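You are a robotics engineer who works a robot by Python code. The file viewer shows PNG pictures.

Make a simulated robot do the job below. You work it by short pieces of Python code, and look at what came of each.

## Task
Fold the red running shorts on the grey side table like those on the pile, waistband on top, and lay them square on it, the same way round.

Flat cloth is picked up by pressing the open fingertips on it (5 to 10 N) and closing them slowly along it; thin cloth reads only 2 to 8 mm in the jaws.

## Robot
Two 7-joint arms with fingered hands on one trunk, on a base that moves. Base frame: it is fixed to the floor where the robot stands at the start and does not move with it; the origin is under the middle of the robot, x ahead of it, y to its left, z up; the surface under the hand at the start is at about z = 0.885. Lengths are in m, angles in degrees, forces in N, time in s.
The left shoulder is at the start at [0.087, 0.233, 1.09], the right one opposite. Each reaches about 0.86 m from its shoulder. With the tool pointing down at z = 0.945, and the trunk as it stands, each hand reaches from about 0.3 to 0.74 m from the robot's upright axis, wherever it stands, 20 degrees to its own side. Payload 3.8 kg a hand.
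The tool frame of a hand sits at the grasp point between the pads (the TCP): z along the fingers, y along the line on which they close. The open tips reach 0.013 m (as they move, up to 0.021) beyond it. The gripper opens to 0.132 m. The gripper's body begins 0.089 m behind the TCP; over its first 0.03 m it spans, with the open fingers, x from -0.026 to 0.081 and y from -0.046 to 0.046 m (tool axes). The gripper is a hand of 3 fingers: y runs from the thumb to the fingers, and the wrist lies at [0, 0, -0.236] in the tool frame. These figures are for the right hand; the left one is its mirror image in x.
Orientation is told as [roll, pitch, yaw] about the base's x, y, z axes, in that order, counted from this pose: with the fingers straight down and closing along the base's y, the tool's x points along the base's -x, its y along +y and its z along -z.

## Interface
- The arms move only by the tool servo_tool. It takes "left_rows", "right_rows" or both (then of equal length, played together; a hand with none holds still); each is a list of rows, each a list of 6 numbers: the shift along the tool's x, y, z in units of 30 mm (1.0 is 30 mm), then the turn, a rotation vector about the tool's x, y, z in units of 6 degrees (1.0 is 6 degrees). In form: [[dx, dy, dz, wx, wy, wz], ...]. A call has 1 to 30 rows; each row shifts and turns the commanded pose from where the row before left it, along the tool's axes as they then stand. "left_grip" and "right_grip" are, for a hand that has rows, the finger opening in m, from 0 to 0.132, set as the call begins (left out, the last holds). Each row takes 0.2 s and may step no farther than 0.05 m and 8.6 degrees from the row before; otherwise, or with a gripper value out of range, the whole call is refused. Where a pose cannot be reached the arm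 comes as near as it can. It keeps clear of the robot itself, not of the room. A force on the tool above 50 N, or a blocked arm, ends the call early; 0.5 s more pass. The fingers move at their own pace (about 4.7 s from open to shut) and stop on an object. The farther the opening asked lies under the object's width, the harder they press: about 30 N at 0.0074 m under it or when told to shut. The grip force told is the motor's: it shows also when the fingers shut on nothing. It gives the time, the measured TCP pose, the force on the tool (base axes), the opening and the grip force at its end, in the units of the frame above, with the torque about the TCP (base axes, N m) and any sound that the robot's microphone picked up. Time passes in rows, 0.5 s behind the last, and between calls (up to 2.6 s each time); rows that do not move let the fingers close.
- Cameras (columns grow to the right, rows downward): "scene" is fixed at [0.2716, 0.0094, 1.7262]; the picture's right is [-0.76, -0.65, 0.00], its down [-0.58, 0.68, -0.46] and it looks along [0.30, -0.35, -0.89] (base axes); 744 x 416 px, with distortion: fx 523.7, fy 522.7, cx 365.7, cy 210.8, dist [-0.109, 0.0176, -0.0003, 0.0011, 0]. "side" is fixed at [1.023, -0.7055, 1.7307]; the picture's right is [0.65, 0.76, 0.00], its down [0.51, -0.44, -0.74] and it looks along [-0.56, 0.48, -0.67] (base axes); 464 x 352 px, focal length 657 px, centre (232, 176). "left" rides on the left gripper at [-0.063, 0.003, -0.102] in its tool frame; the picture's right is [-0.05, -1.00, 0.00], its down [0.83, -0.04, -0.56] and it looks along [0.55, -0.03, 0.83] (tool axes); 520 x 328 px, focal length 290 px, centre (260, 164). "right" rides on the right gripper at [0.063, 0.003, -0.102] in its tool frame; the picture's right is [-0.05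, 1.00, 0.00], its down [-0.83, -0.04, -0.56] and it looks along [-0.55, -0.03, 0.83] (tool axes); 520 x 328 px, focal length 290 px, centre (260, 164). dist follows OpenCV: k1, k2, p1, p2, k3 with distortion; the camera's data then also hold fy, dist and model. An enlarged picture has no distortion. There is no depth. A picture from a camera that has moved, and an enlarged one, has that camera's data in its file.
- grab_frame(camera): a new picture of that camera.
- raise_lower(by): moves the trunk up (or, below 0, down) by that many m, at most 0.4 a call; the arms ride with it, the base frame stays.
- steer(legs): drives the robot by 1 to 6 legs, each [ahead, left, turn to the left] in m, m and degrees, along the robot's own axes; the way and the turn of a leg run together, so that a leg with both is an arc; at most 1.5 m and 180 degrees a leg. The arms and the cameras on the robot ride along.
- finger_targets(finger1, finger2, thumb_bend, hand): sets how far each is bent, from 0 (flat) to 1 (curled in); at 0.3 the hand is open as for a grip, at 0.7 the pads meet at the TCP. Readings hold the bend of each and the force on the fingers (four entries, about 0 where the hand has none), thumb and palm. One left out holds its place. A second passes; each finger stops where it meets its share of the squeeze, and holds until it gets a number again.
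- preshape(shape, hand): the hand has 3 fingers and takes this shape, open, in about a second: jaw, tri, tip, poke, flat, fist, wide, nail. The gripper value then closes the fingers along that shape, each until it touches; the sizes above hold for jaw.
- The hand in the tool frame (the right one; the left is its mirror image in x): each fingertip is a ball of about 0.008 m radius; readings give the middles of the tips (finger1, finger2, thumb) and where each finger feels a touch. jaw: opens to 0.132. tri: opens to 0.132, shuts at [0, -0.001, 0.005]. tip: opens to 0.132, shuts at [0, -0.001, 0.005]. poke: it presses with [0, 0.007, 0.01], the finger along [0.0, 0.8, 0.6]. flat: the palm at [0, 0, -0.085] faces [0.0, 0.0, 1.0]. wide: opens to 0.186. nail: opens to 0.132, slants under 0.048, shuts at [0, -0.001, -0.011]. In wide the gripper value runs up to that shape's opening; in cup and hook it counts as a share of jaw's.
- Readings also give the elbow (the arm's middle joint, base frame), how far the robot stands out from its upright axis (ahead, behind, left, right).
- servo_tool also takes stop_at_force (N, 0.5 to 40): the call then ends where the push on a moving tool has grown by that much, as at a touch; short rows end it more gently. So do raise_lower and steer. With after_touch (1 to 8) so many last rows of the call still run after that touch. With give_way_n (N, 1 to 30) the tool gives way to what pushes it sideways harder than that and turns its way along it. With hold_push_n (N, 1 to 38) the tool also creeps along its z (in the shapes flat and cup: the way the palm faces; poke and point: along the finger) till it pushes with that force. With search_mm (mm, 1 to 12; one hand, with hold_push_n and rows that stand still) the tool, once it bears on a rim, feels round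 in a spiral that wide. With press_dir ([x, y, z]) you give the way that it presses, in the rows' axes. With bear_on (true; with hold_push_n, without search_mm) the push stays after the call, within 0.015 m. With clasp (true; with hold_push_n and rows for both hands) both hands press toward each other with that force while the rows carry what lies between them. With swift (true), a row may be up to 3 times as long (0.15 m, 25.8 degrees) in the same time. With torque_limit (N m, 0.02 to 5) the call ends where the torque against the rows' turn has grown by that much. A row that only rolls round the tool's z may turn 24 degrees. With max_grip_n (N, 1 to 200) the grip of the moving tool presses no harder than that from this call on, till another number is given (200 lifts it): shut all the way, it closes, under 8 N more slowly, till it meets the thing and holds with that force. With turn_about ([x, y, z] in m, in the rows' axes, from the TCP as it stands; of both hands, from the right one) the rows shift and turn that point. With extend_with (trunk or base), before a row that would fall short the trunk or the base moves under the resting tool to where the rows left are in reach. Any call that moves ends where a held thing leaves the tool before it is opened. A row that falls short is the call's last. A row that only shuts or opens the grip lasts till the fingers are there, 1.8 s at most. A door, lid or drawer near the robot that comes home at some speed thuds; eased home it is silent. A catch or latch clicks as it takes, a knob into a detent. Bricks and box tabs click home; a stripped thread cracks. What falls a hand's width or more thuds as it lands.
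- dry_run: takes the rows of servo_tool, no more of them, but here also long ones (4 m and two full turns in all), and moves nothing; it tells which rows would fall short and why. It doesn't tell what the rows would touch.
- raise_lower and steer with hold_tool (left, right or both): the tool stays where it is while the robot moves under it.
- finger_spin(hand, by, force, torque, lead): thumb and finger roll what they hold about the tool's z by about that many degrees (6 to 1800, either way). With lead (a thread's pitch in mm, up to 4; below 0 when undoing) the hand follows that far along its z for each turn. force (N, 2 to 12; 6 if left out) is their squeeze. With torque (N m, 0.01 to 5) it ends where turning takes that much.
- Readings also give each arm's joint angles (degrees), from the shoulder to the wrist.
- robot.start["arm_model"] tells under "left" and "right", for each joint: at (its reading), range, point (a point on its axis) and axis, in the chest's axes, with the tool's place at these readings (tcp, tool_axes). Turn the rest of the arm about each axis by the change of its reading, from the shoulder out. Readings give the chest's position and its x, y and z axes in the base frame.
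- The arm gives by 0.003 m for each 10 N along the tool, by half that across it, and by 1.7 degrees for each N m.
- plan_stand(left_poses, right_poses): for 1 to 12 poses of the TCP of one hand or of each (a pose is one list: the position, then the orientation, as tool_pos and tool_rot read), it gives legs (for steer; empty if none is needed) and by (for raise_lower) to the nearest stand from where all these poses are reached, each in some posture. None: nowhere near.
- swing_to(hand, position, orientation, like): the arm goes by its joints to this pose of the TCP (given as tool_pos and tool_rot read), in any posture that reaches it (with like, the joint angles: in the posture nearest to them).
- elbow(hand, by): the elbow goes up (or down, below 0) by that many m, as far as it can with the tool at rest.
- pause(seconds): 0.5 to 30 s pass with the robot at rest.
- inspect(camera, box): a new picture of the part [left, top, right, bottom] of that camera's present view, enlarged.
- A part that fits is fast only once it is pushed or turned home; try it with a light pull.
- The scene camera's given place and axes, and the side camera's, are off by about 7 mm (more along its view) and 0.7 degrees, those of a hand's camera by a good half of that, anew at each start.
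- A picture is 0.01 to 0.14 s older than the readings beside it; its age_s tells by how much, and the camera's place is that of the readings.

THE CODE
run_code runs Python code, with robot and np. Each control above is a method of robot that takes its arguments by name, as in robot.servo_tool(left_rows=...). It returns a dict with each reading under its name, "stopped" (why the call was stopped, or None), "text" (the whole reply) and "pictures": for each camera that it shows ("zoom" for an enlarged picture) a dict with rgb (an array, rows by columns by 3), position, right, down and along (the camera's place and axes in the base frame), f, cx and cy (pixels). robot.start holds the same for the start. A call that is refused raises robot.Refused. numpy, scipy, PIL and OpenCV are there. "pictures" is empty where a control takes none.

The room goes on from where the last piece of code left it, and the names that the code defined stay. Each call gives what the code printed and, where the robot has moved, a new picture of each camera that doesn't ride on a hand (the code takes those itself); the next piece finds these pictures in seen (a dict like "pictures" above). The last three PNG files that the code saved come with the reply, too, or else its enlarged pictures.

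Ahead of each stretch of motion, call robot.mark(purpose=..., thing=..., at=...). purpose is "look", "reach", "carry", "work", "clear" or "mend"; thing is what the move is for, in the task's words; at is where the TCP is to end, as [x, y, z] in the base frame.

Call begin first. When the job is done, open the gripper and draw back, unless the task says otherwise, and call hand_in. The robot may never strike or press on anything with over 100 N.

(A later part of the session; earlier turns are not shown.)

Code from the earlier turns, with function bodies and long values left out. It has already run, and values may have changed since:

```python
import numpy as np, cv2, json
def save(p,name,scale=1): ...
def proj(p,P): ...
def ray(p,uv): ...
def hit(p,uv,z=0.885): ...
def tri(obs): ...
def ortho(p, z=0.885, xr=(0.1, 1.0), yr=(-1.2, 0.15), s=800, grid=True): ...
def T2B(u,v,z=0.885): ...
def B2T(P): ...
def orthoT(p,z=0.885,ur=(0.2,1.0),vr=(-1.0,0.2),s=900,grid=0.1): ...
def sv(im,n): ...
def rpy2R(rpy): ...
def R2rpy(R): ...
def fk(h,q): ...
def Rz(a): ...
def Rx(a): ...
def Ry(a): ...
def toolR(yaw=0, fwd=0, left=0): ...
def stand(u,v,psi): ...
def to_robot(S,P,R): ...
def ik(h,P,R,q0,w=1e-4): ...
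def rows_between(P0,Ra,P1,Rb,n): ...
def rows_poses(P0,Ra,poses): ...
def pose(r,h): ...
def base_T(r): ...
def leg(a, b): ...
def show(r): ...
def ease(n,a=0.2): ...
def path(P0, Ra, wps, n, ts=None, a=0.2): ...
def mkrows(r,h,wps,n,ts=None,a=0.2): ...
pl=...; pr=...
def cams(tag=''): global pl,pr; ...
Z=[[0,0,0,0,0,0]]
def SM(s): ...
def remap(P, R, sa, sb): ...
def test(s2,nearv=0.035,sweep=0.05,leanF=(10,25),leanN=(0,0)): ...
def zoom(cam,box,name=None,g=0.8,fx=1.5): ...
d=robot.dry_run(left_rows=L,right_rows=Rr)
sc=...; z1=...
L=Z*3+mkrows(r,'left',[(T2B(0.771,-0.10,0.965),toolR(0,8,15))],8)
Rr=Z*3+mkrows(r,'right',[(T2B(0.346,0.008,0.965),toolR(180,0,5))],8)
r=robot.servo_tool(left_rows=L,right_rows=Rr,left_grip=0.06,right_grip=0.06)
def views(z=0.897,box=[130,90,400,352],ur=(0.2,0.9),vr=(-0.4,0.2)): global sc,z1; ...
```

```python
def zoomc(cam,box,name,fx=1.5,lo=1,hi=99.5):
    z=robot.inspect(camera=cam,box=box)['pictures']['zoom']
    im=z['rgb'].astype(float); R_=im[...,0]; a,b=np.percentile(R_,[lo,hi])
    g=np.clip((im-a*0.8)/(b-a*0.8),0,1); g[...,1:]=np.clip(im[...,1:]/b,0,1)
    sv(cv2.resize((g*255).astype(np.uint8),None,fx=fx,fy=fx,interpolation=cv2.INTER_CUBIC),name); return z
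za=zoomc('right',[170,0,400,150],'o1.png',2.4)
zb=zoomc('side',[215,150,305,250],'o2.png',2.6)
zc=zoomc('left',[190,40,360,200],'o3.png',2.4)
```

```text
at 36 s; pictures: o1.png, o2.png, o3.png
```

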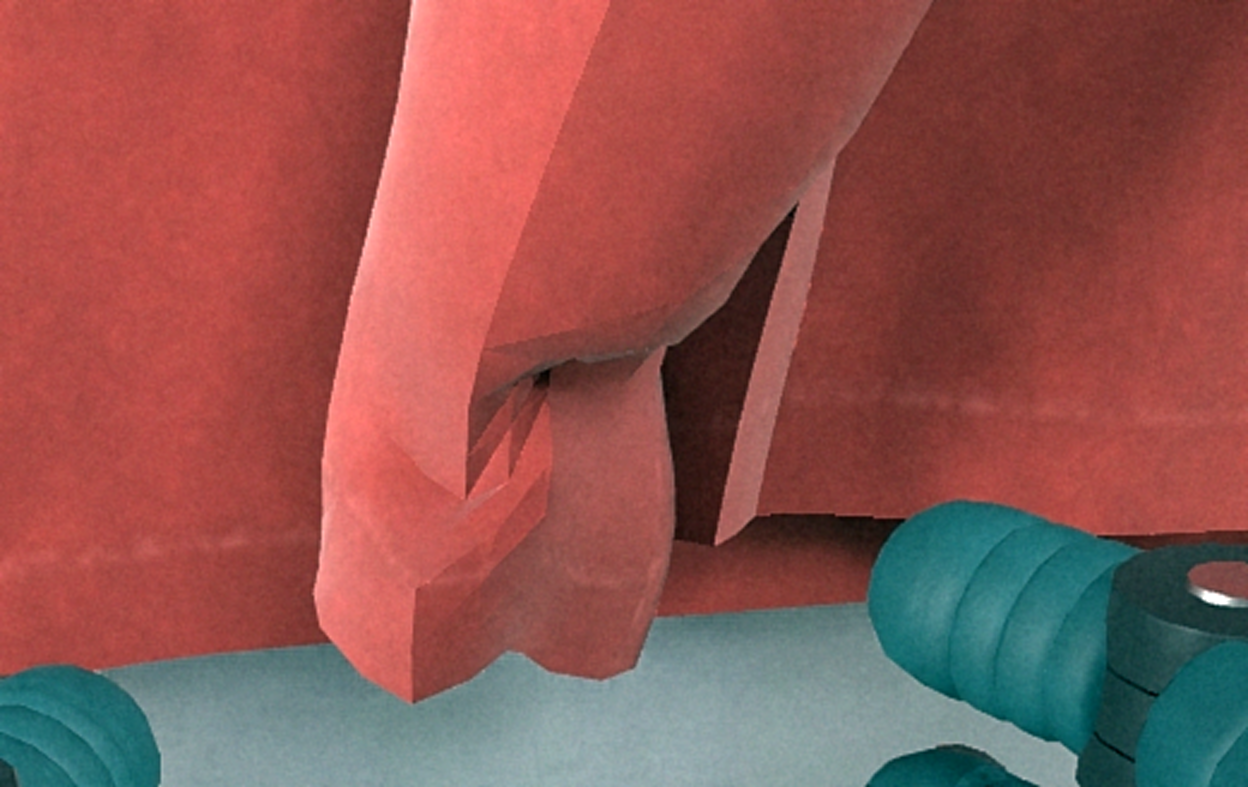

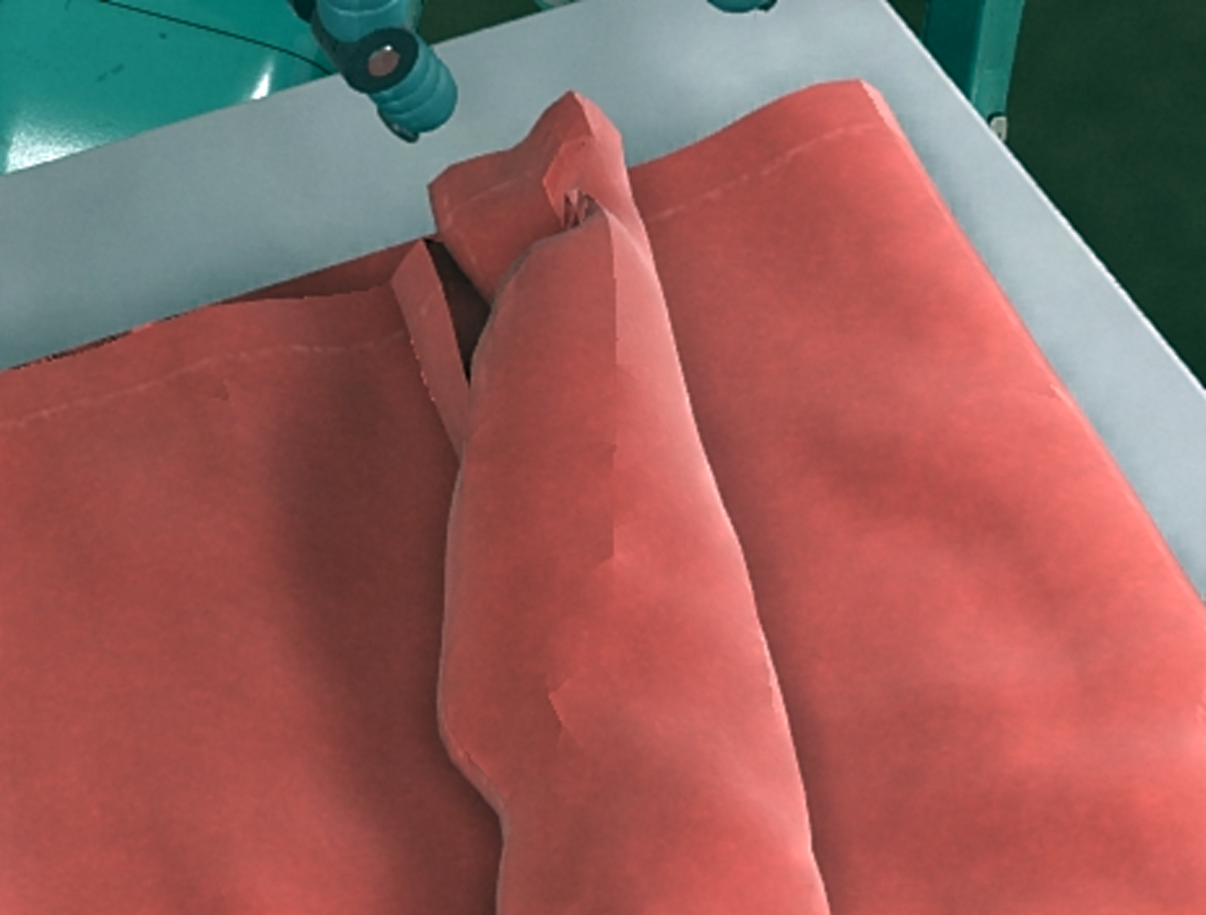

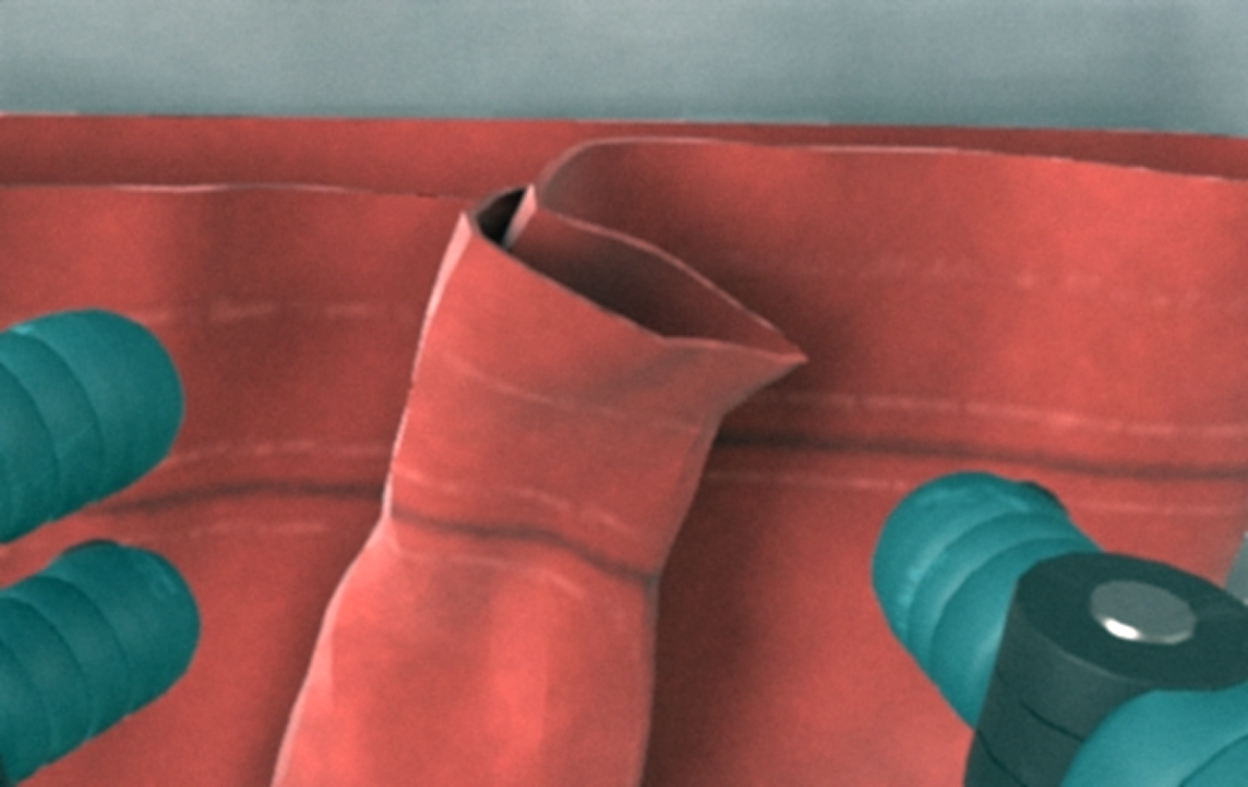

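```python
zs=zoomc('scene',[235,110,365,215],'o1.png',2.0)
zs2=zoomc('scene',[270,260,400,365],'o2.png',2.0)
zd=zoomc('side',[200,150,350,300],'o3.png',2.4)
```

```text
at 36 s; pictures: o1.png, o2.png, o3.png
```

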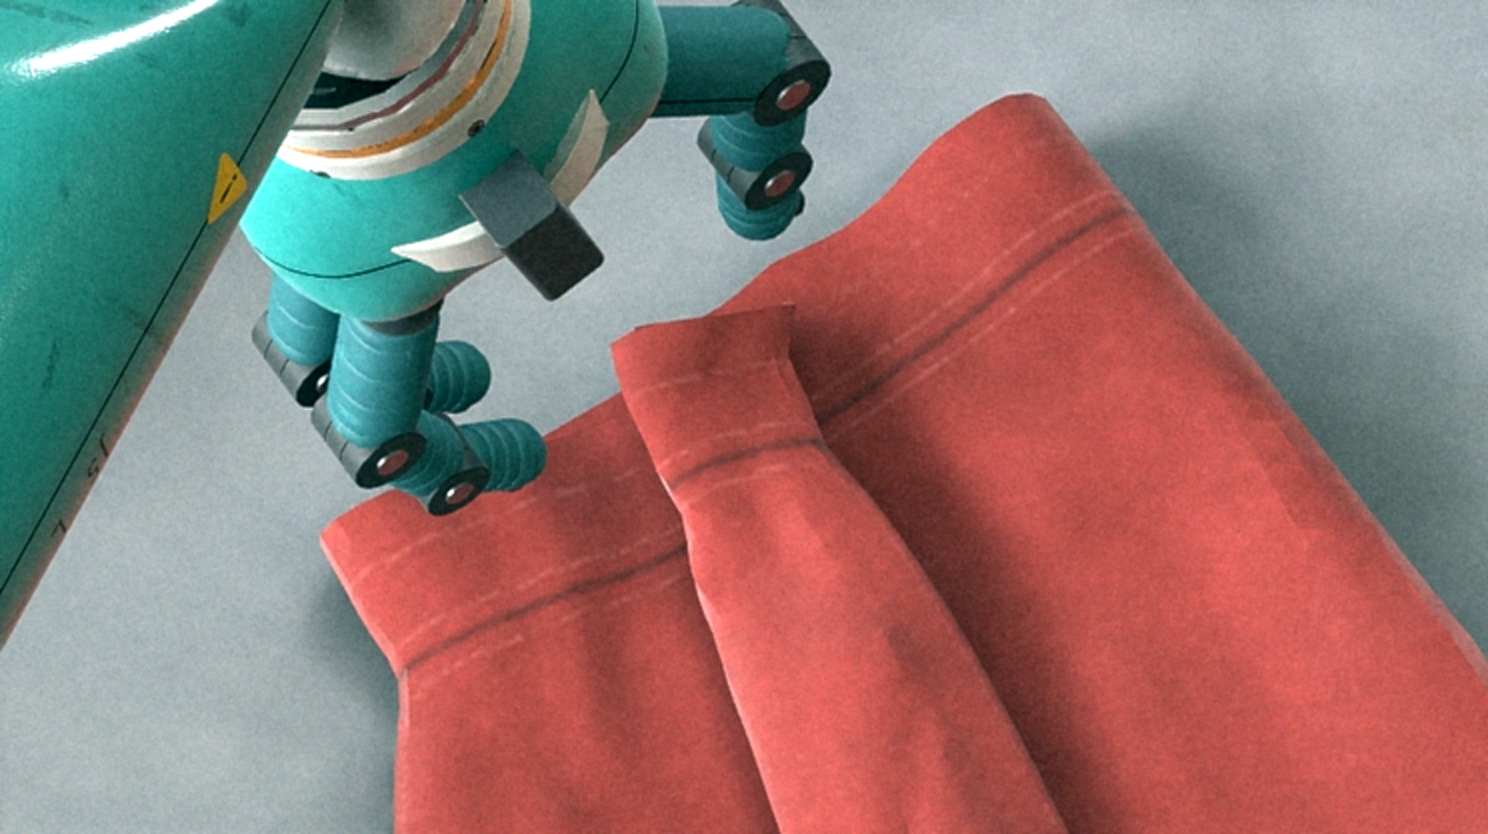

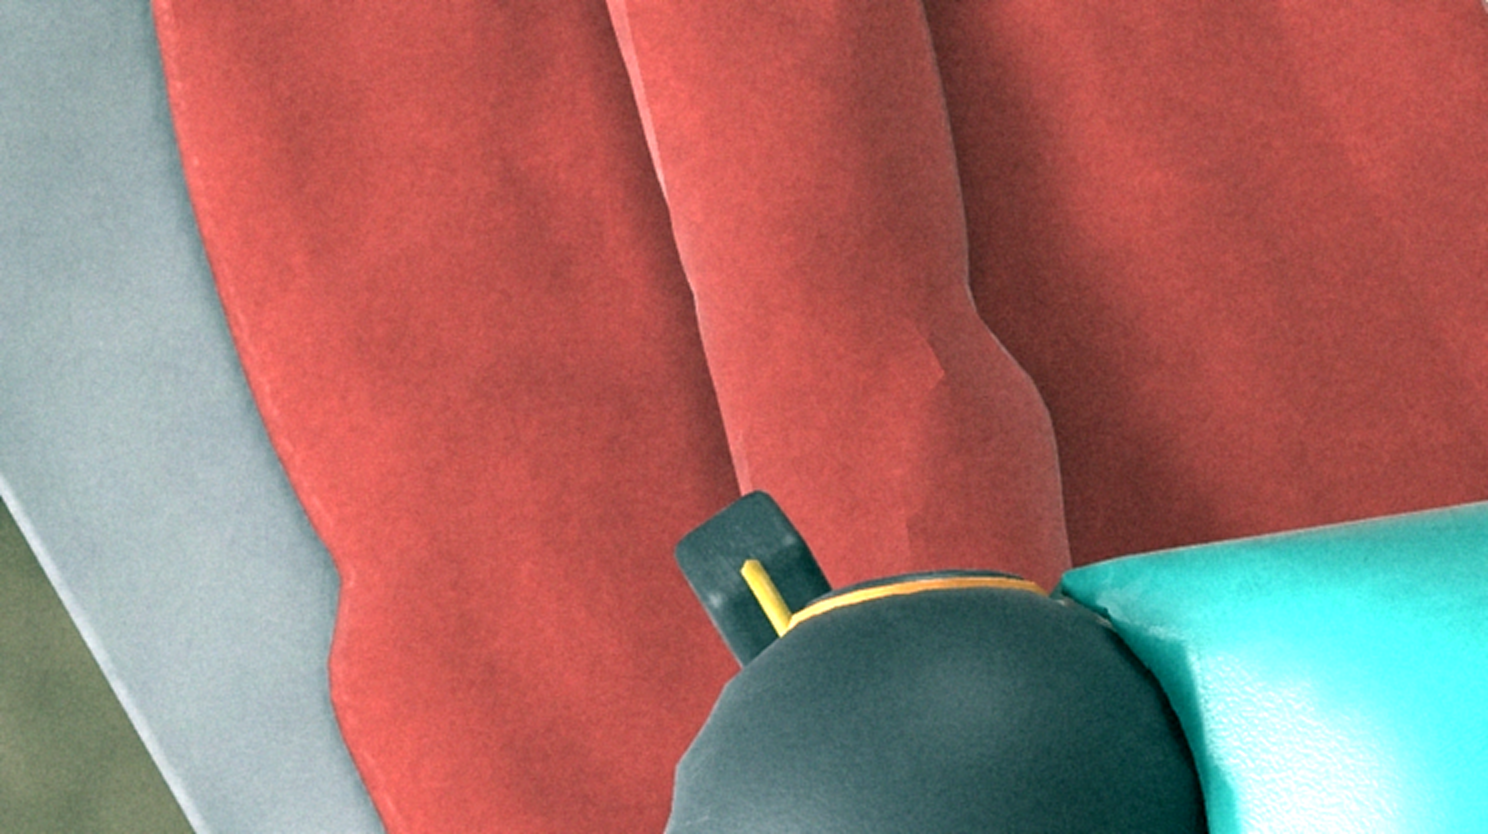

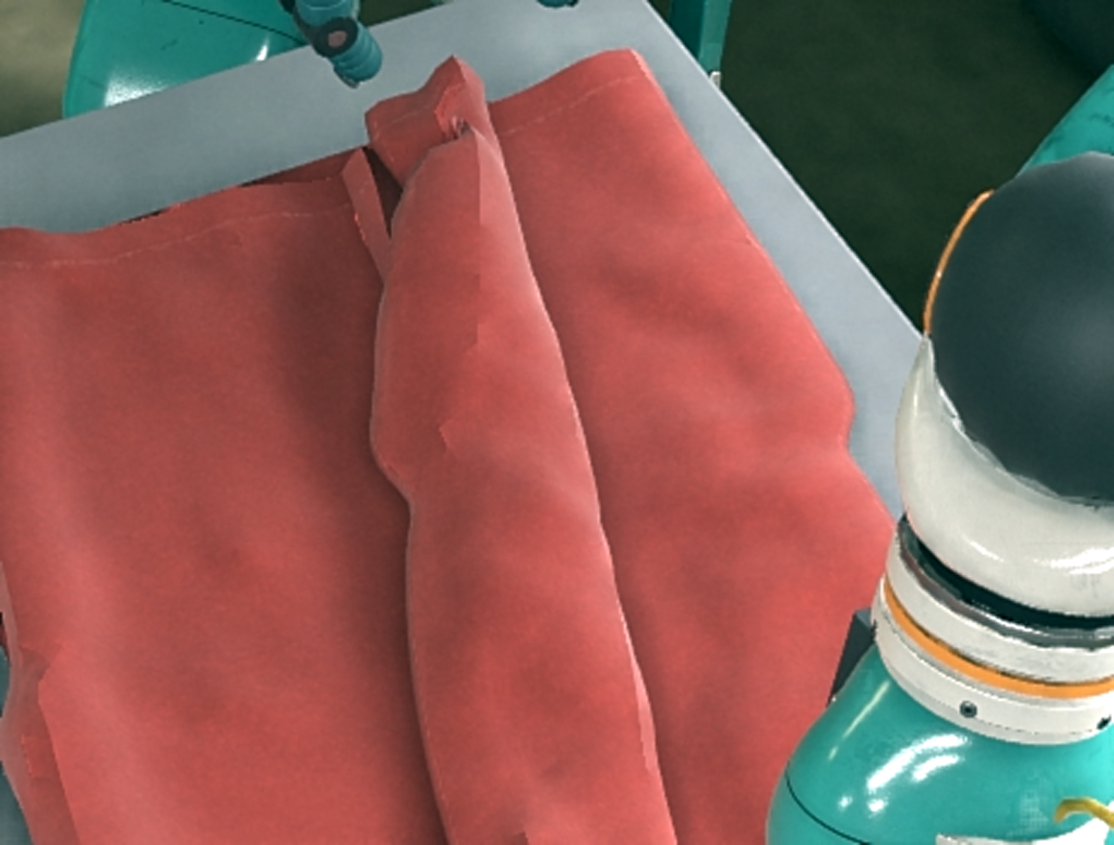

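```python
def T3(name,*obs):
    X,e=tri([(p,(x/f,y/f)) for p,x,y,f in obs]); print(name,B2T(X).round(4),[list(q) for q in e]); return B2T(X)
T3('flap waist corner',(zs,795,305,2),(zc,805,358,2.4))
T3('flap band seam end',(zs,822,440,2),(zc,656,580,2.4))
T3('flap band seam bend',(zs,672,486,2),(zc,391,514,2.4))
T3('bend top corner',(zs,612,345,2),(zc,466,213,2.4))
T3('lower waist corner',(zs,320,539,2),(pl,153,124,1.8))
T3('fold waist corner',(zs,1040,96,2),(pl,771,133,1.8))
T3('lower notch',(zs2,341,578,2),(zd,849,449,2.4))
T3('flap notch',(zs2,972,300,2),(zd,411,503,2.4))
T3('flap blemish',(zs2,944,372,2),(zd,440,427,2.4))
T3('hem flap corner',(za,636,667,2.4),(zb,428,187,2.6))
T3('hem flap peak',(za,412,702,2.4),(zb,573,91,2.6))
T3('hem pleat',(za,717,545,2.4),(zb,424,239,2.6))
T3('hem lower corner',(pr,238,828-590.4,1.8),(zb,858,80,2.6))
```

```text
flap waist corner [ 0.7744 -0.142   0.9205] [[np.float64(2.4), np.float64(-3.4)], [np.float64(-7.2), np.float64(0.9)]]
flap band seam end [ 0.7432 -0.1292  0.9126] [[np.float64(2.4), np.float64(-2.6)], [np.float64(-5.5), np.float64(0.2)]]
flap band seam bend [ 0.7535 -0.0948  0.9097] [[np.float64(3.4), np.float64(-2.3)], [np.float64(-6.8), np.float64(-0.3)]]
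bend top corner [ 0.7909 -0.1016  0.9169] [[np.float64(3.2), np.float64(-2.5)], [np.float64(-7.7), np.float64(-0.3)]]
lower waist corner [ 0.7951 -0.0223  0.8954] [[np.float64(5.6), np.float64(-0.3)], [np.float64(-5.9), np.float64(-2.2)]]
fold waist corner [ 0.7958 -0.2234  0.9154] [[np.float64(0.3), np.float64(-1.8)], [np.float64(-1.6), np.float64(0.6)]]
lower notch [0.515  0.0764 0.8764] [[np.float64(-16.7), np.float64(0.9)], [np.float64(-9.2), np.float64(0.4)]]
flap notch [ 0.4859 -0.0641  0.8899] [[np.float64(-16.3), np.float64(1.5)], [np.float64(-9.4), np.float64(-0.6)]]
flap blemish [ 0.4728 -0.048   0.9038] [[np.float64(-17.0), np.float64(1.6)], [np.float64(-9.6), np.float64(-0.6)]]
hem flap corner [ 0.3393 -0.0074  0.9158] [[np.float64(-17.7), np.float64(-23.8)], [np.float64(-11.5), np.float64(-9.0)]]
hem flap peak [0.3502 0.0185 0.9399] [[np.float64(-26.6), np.float64(-28.0)], [np.float64(-13.8), np.float64(-8.1)]]
hem pleat [ 0.3528 -0.0156  0.9156] [[np.float64(-20.3), np.float64(-25.6)], [np.float64(-12.7), np.float64(-9.0)]]
hem lower corner [0.3264 0.0982 0.8869] [[np.float64(-16.5), np.float64(-2.3)], [np.float64(-17.9), np.float64(3.5)]]
at 36 s; pictures: none, as the robot has not moved
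```

```python
def tip_pose(h,tipT,R,w):
    # TCP pose that puts the right-hand digit's tip centre at tipT (table frame)
    y=-(w/2+0.009) if h=='left' else (w/2+0.008)
    return (T2B(*tipT)-R@np.array([0,y,0.0045]),R)
w=0.09
RL_=toolR(-8,8,-14); RR_=toolR(180,0,-14)
robot.mark(purpose='mend',thing='red running shorts (open the turned-back side edge)',at=[float(x) for x in tip_pose('left',(0.71,0.03,0.912),RL_,w)[0]])
L=mkrows(r,'left',[tip_pose('left',(0.685,-0.152,0.935),RL_,w),tip_pose('left',(0.668,-0.150,0.9035),RL_,w)],10,ts=[0.65,1])
Rr=mkrows(r,'right',[tip_pose('right',(0.425,-0.082,0.935),RR_,w),tip_pose('right',(0.435,-0.086,0.902),RR_,w)],10,ts=[0.65,1])
d=robot.dry_run(left_rows=L,right_rows=Rr); print(d['text'][:300])
if d['text'].startswith('every row is in reach'):
    r=robot.servo_tool(left_rows=L,right_rows=Rr,left_grip=w,right_grip=w); show(r); cams(); views()
```

```text
every row is in reach
left fingertips at the last pose, as now bent (base frame): [[0.652, -0.241, 0.928], [0.631, -0.231, 0.924], [0.612, -0.305, 0.907]]
right fingertips at the last pose, as now bent (base frame): [[0.413, -0.185, 0.905], [0.39, -0.179, 0.905], [0.421, -0.109, 0.925]]
stopped: None t 38.8 base [ 2.20e-02  1.37e-01 -4.40e+01] chest [0.076, 0.0926, 1.0767]
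left T [ 0.6749 -0.0995  0.9212] rot [15.1 -5.8 -9.8] F [0.1, 0.2, 0.2] open 0.0881 gf 0.1 ff [0.1, 0.0, 0.0, 0.0, 0.1, 0.0] q [119.0, 54.0, -83.9, 60.0, -89.8, 101.9, -24.1]
right T [ 0.4343 -0.0356  0.919 ] rot [-1.430e+01  1.000e-01  1.799e+02] F [0.1, -0.3, 0.6] open 0.0886 gf 0.1 ff [0.0, 0.0, 0.0, 0.0, 0.0, 0.1] q [127.5, 21.8, -78.5, 78.7, -67.8, 79.8, -50.9]
at 39 s; pictures: scene, side, hands.png, o3.png, o1.png
```

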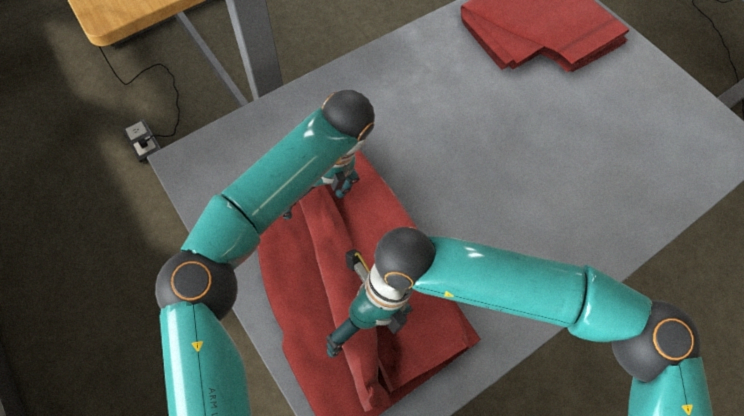

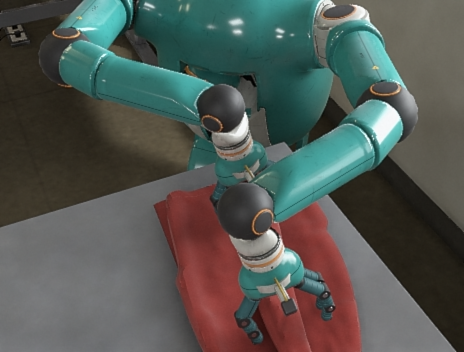

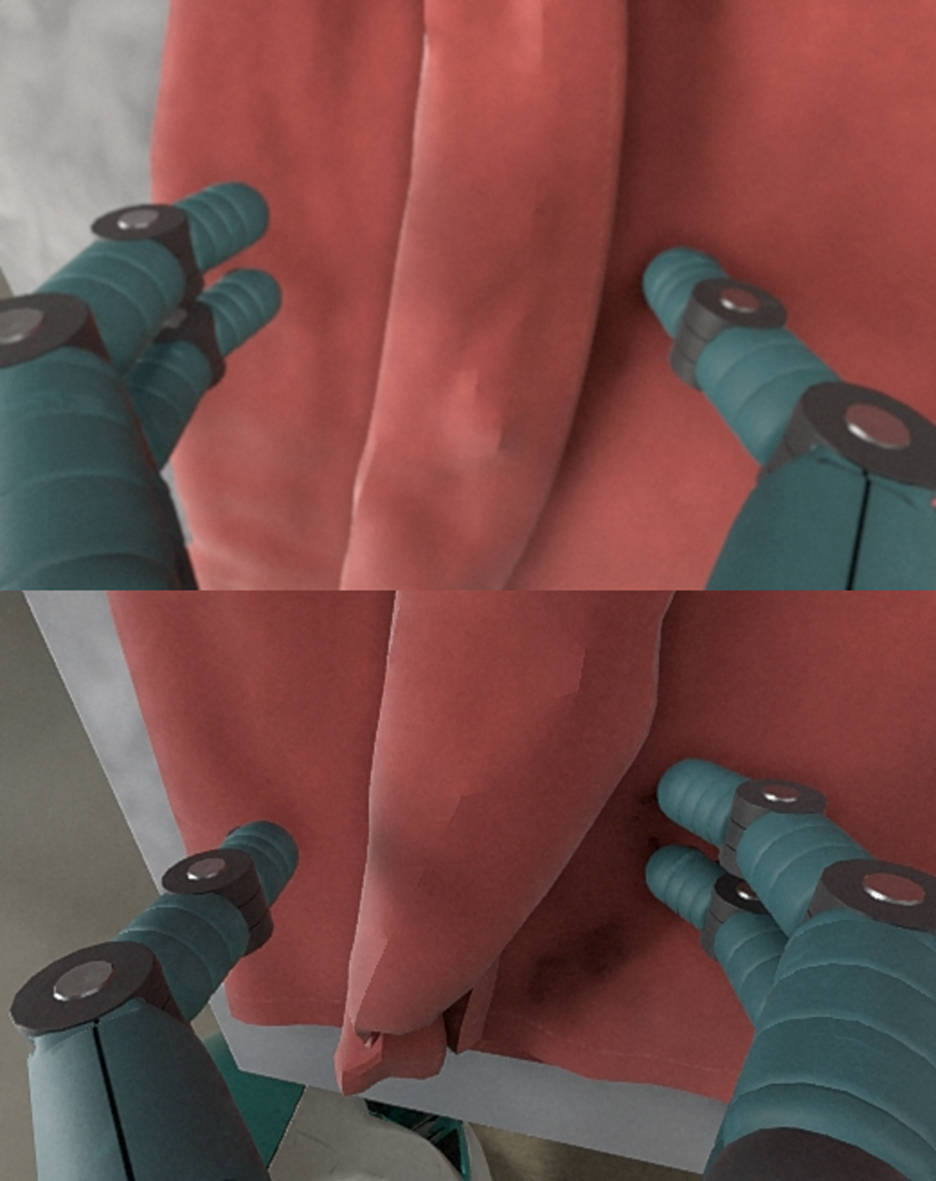

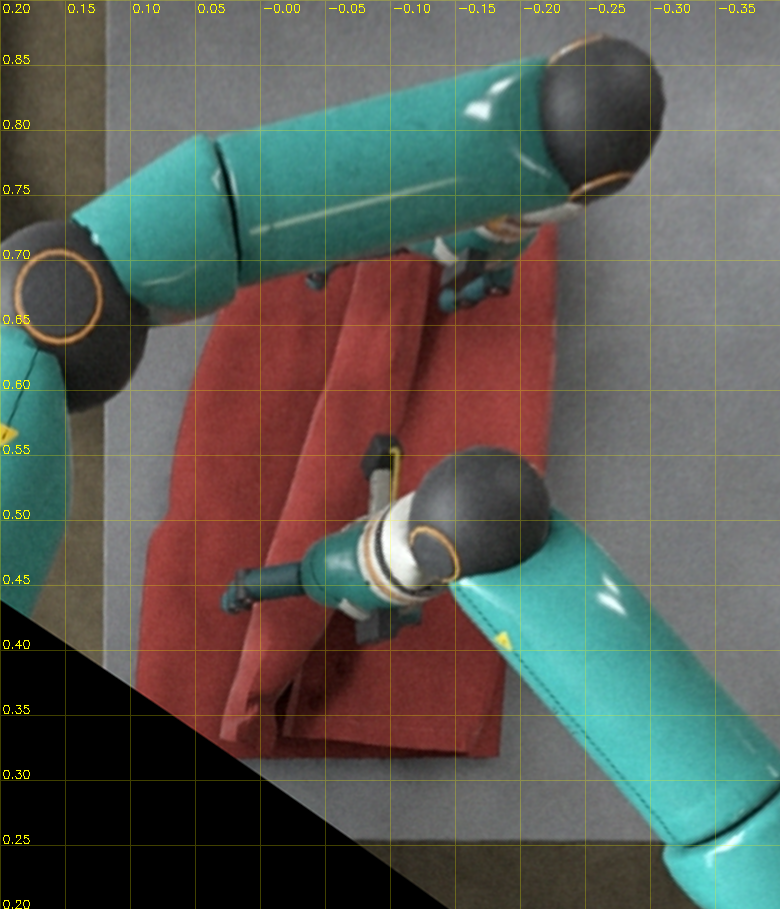

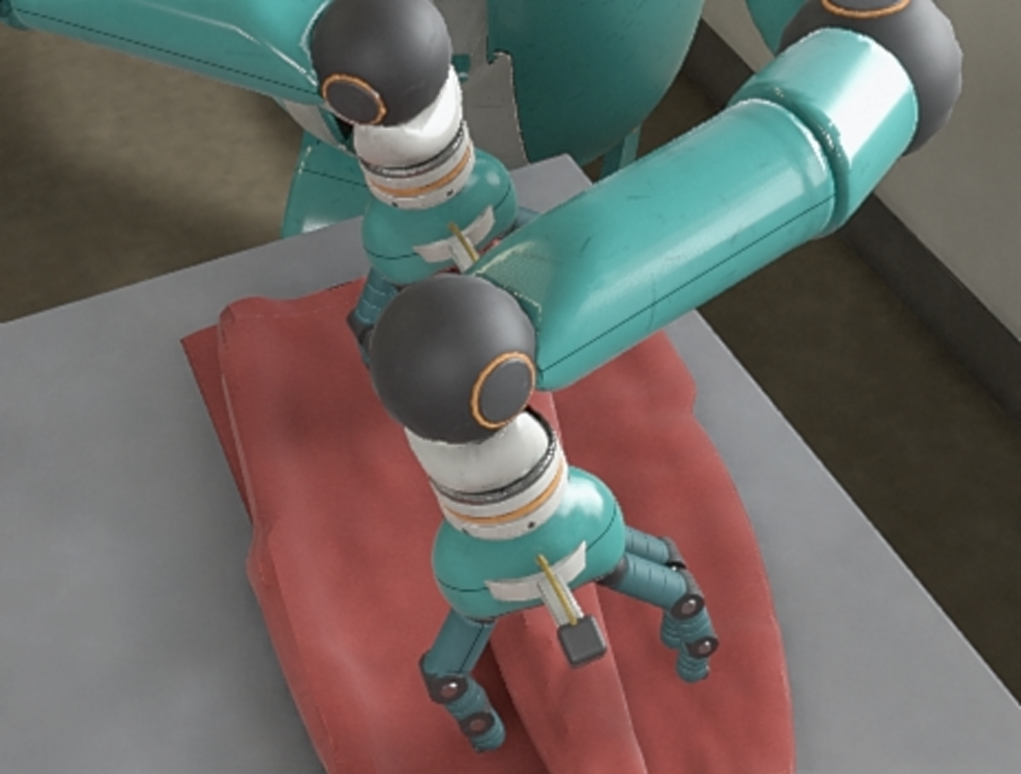

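```python
L=mkrows(r,'left',[tip_pose('left',(0.674,-0.115,0.9045),RL_,w),tip_pose('left',(0.680,-0.085,0.908),RL_,w),tip_pose('left',(0.689,-0.045,0.914),RL_,w)],12)
Rr=mkrows(r,'right',[tip_pose('right',(0.435,-0.05,0.9045),RR_,w),tip_pose('right',(0.434,-0.02,0.908),RR_,w),tip_pose('right',(0.432,0.02,0.913),RR_,w)],12)
r=robot.servo_tool(left_rows=L,right_rows=Rr); show(r); cams(); views()
```

```text
stopped: None t 41.5 base [ 2.20e-02  1.37e-01 -4.40e+01] chest [0.0761, 0.0927, 1.0768]
left T [0.6955 0.0051 0.9325] rot [15.  -5.8 -9.8] F [0.0, 0.0, 0.1] open 0.0881 gf 0.1 ff [0.0, 0.1, 0.0, 0.1, 0.1, 0.0] q [117.9, 73.0, -84.5, 79.1, -88.3, 101.0, -24.2]
right T [0.4328 0.0702 0.9298] rot [-13.7   0.  179.8] F [0.3, -0.7, 0.4] open 0.0888 gf 0.1 ff [0.1, 0.0, 0.0, 0.0, 0.0, 0.0] q [133.7, 9.8, -77.9, 75.1, -66.6, 77.7, -41.3]
at 42 s; pictures: scene, side, hands.png, o3.png, o1.png
```

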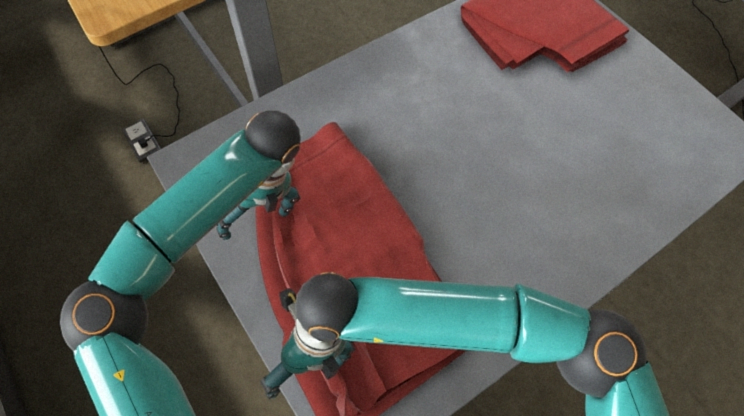

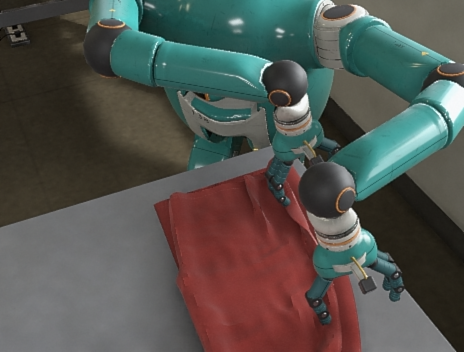

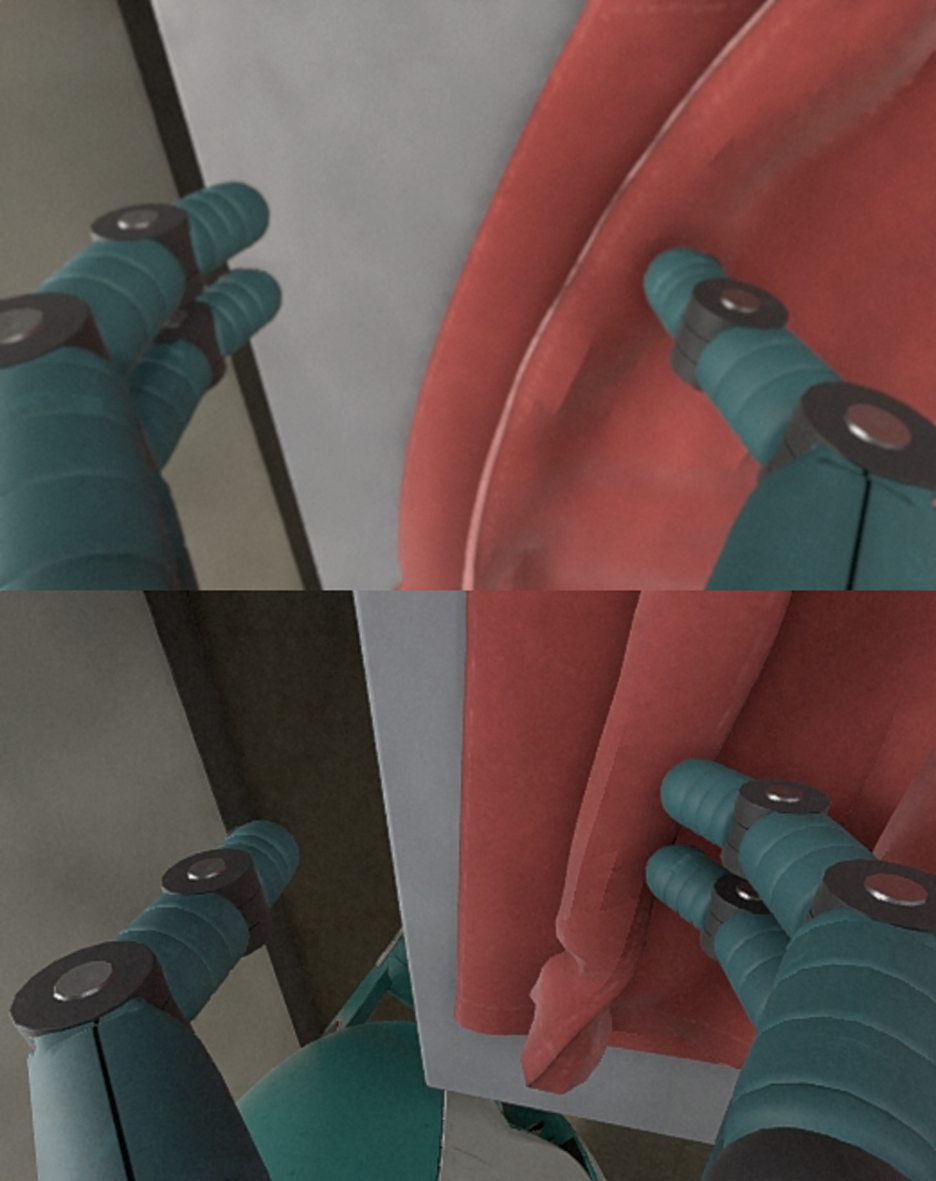

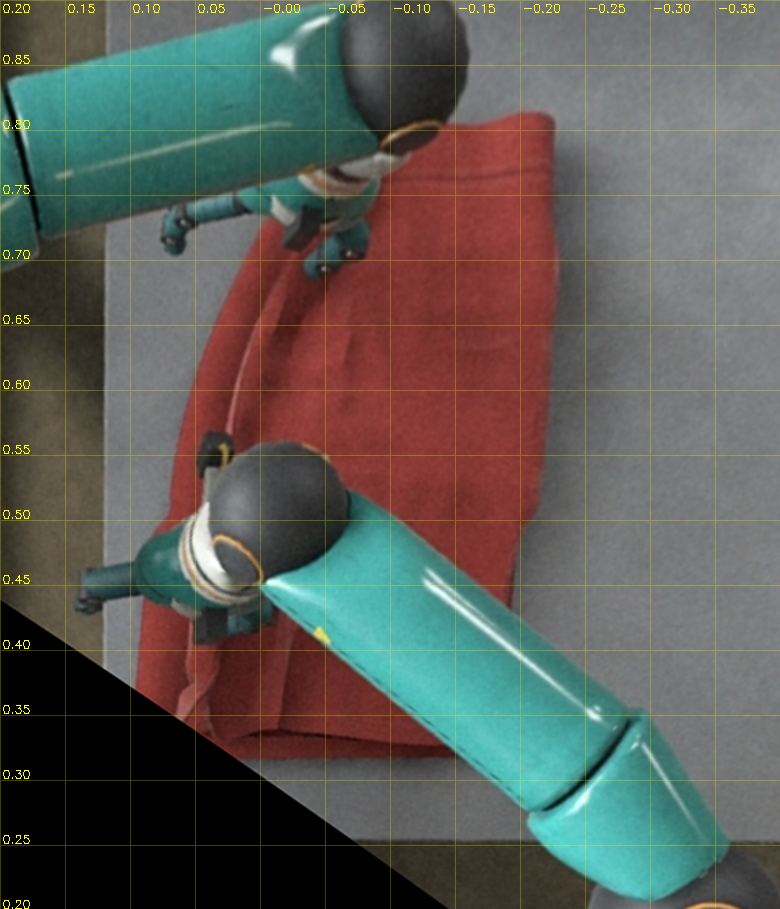

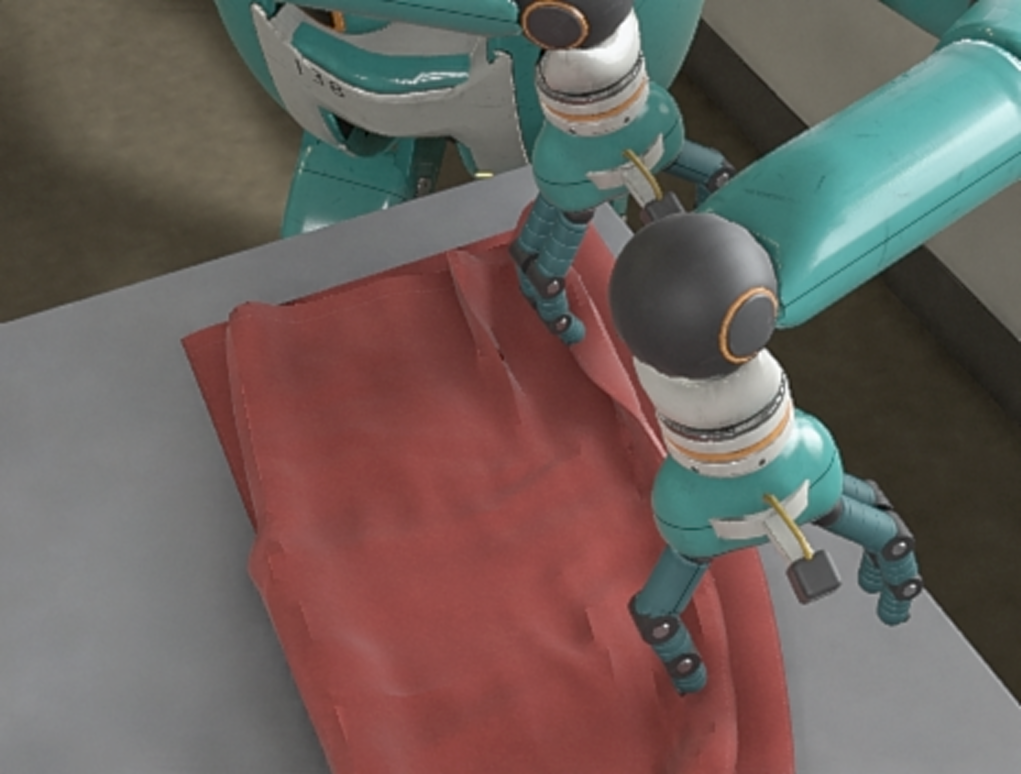

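```python
L=mkrows(r,'left',[tip_pose('left',(0.703,-0.01,0.912),RL_,w),tip_pose('left',(0.715,0.018,0.916),RL_,w),tip_pose('left',(0.735,0.03,0.965),RL_,w)],14,ts=[0.33,0.62,1])
Rr=mkrows(r,'right',[tip_pose('right',(0.425,0.058,0.911),RR_,w),tip_pose('right',(0.42,0.09,0.914),RR_,w),tip_pose('right',(0.42,0.098,0.965),RR_,w)],14,ts=[0.33,0.62,1])
d=robot.dry_run(left_rows=L,right_rows=Rr); print(d['text'][:300])
if d['text'].startswith('every row is in reach'):
    r=robot.servo_tool(left_rows=L,right_rows=Rr); show(r); cams(); views()
```

```text
every row is in reach
left fingertips at the last pose, as now bent (base frame): [[0.769, -0.071, 0.993], [0.748, -0.061, 0.99], [0.718, -0.161, 0.965]]
right fingertips at the last pose, as now bent (base frame): [[0.442, -0.018, 0.965], [0.419, -0.011, 0.965], [0.457, 0.086, 0.992]]
stopped: None t 44.8 base [ 2.20e-02  1.37e-01 -4.40e+01] chest [0.076, 0.0926, 1.0768]
left T [0.7415 0.0812 0.9832] rot [15.  -5.8 -9.8] F [0.1, 0.2, 0.0] open 0.0881 gf 0.0 ff [0.0, 0.0, 0.0, 0.0, 0.0, 0.0] q [119.8, 82.0, -82.3, 75.5, -90.1, 105.3, -36.8]
right T [0.419  0.148  0.9833] rot [ -14.1    0.3 -179.8] F [0.2, -0.5, 0.2] open 0.0888 gf 0.0 ff [0.0, 0.1, 0.0, 0.0, 0.0, 0.0] q [141.6, 2.1, -72.3, 69.7, -63.6, 80.6, -35.8]
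at 45 s; pictures: scene, side, hands.png, o3.png, o1.png
```

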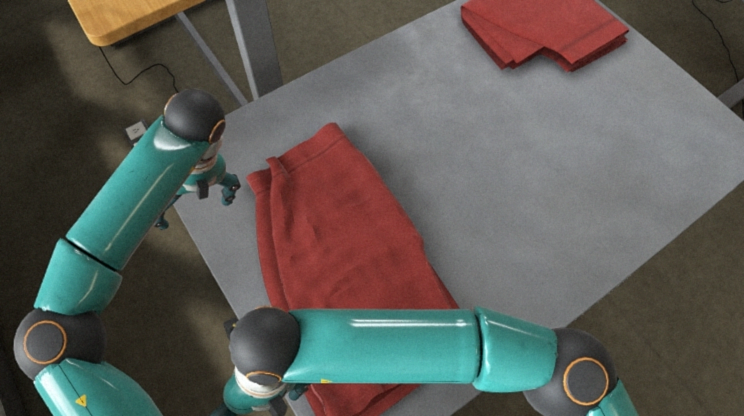

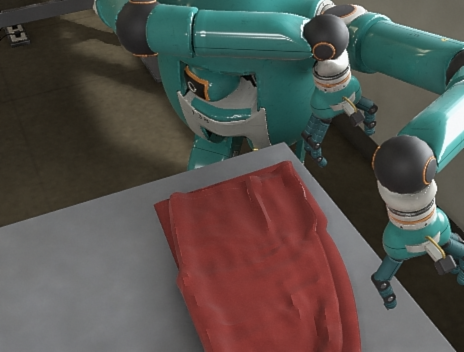

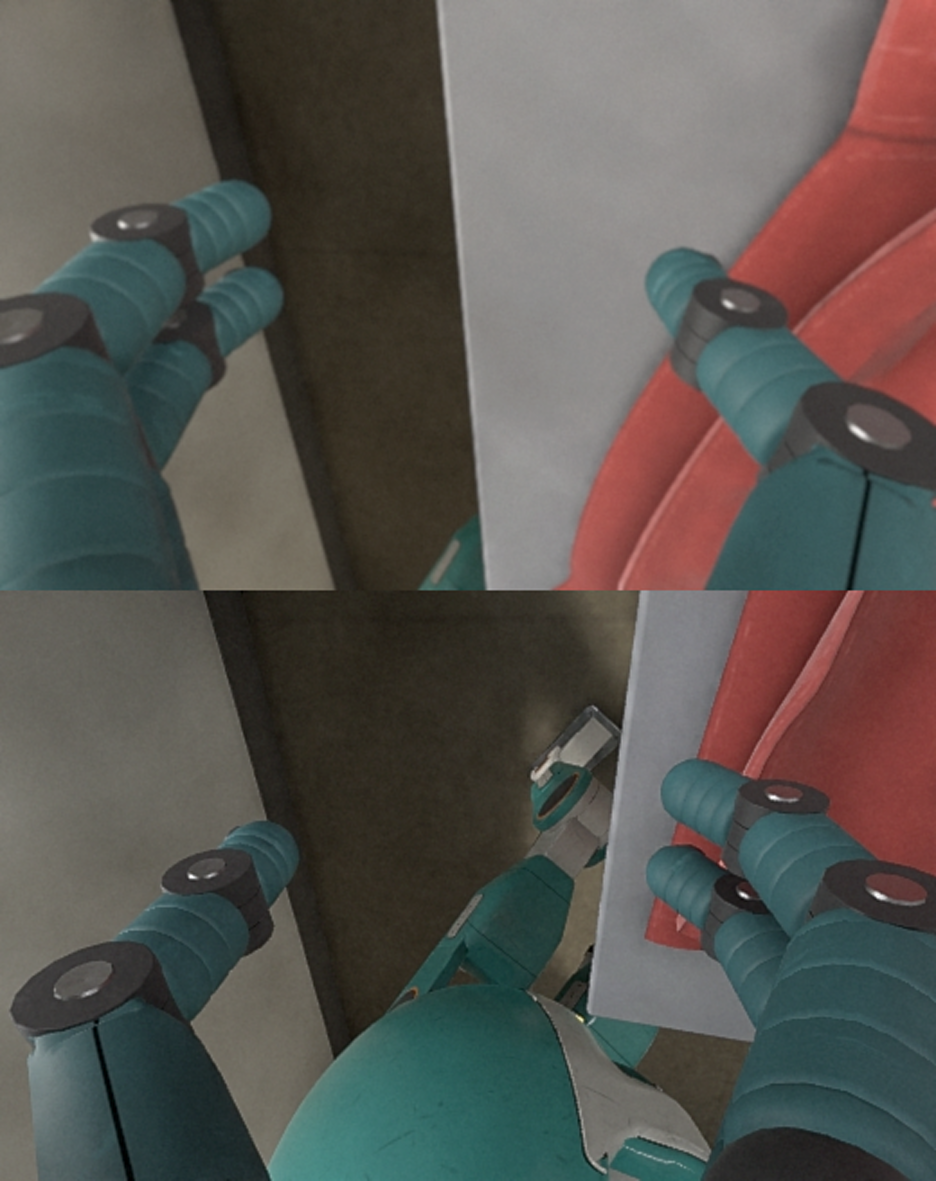

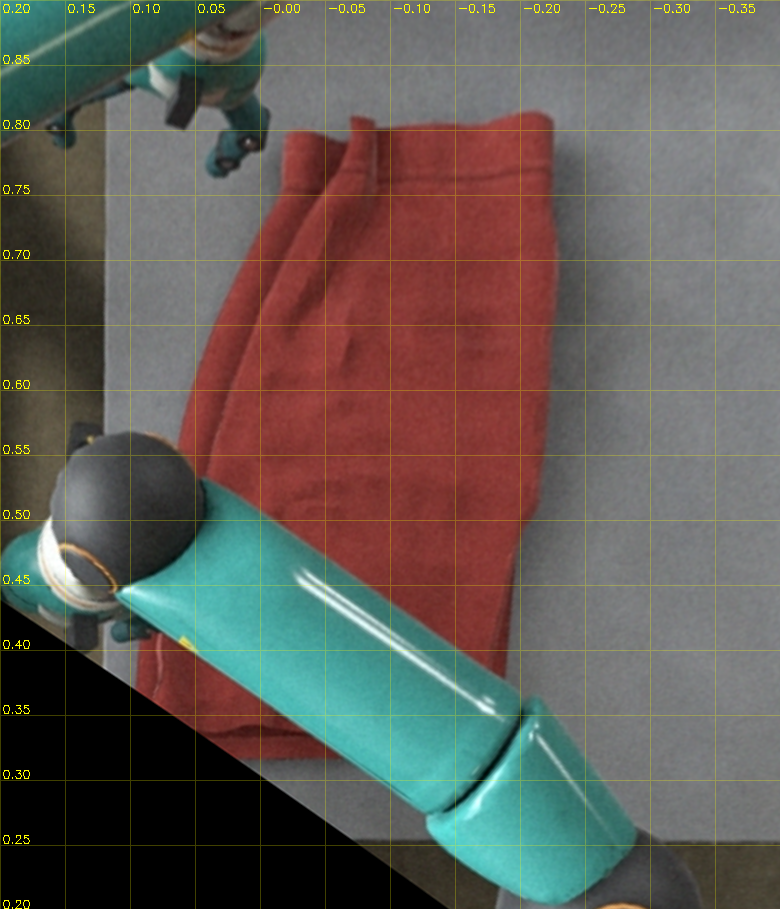

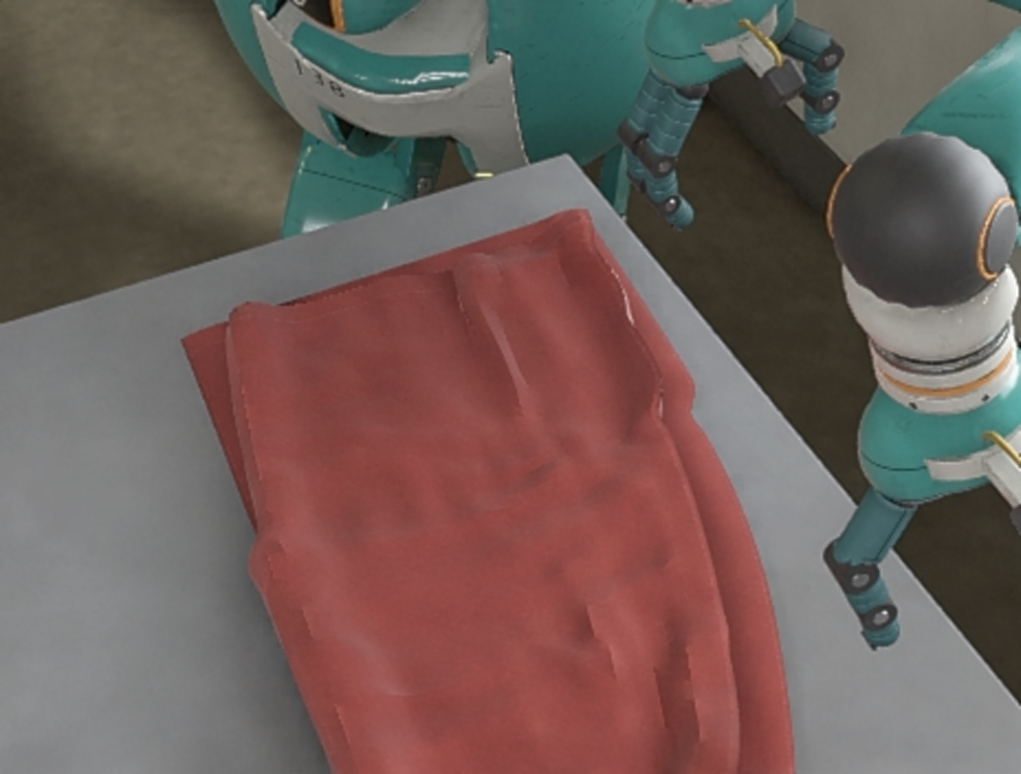

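```python
zs=zoomc('scene',[235,110,365,215],'o1.png',2.0)
zd=zoomc('side',[160,150,350,300],'o2.png',2.4)
```

```text
at 45 s; pictures: o1.png, o2.png
```

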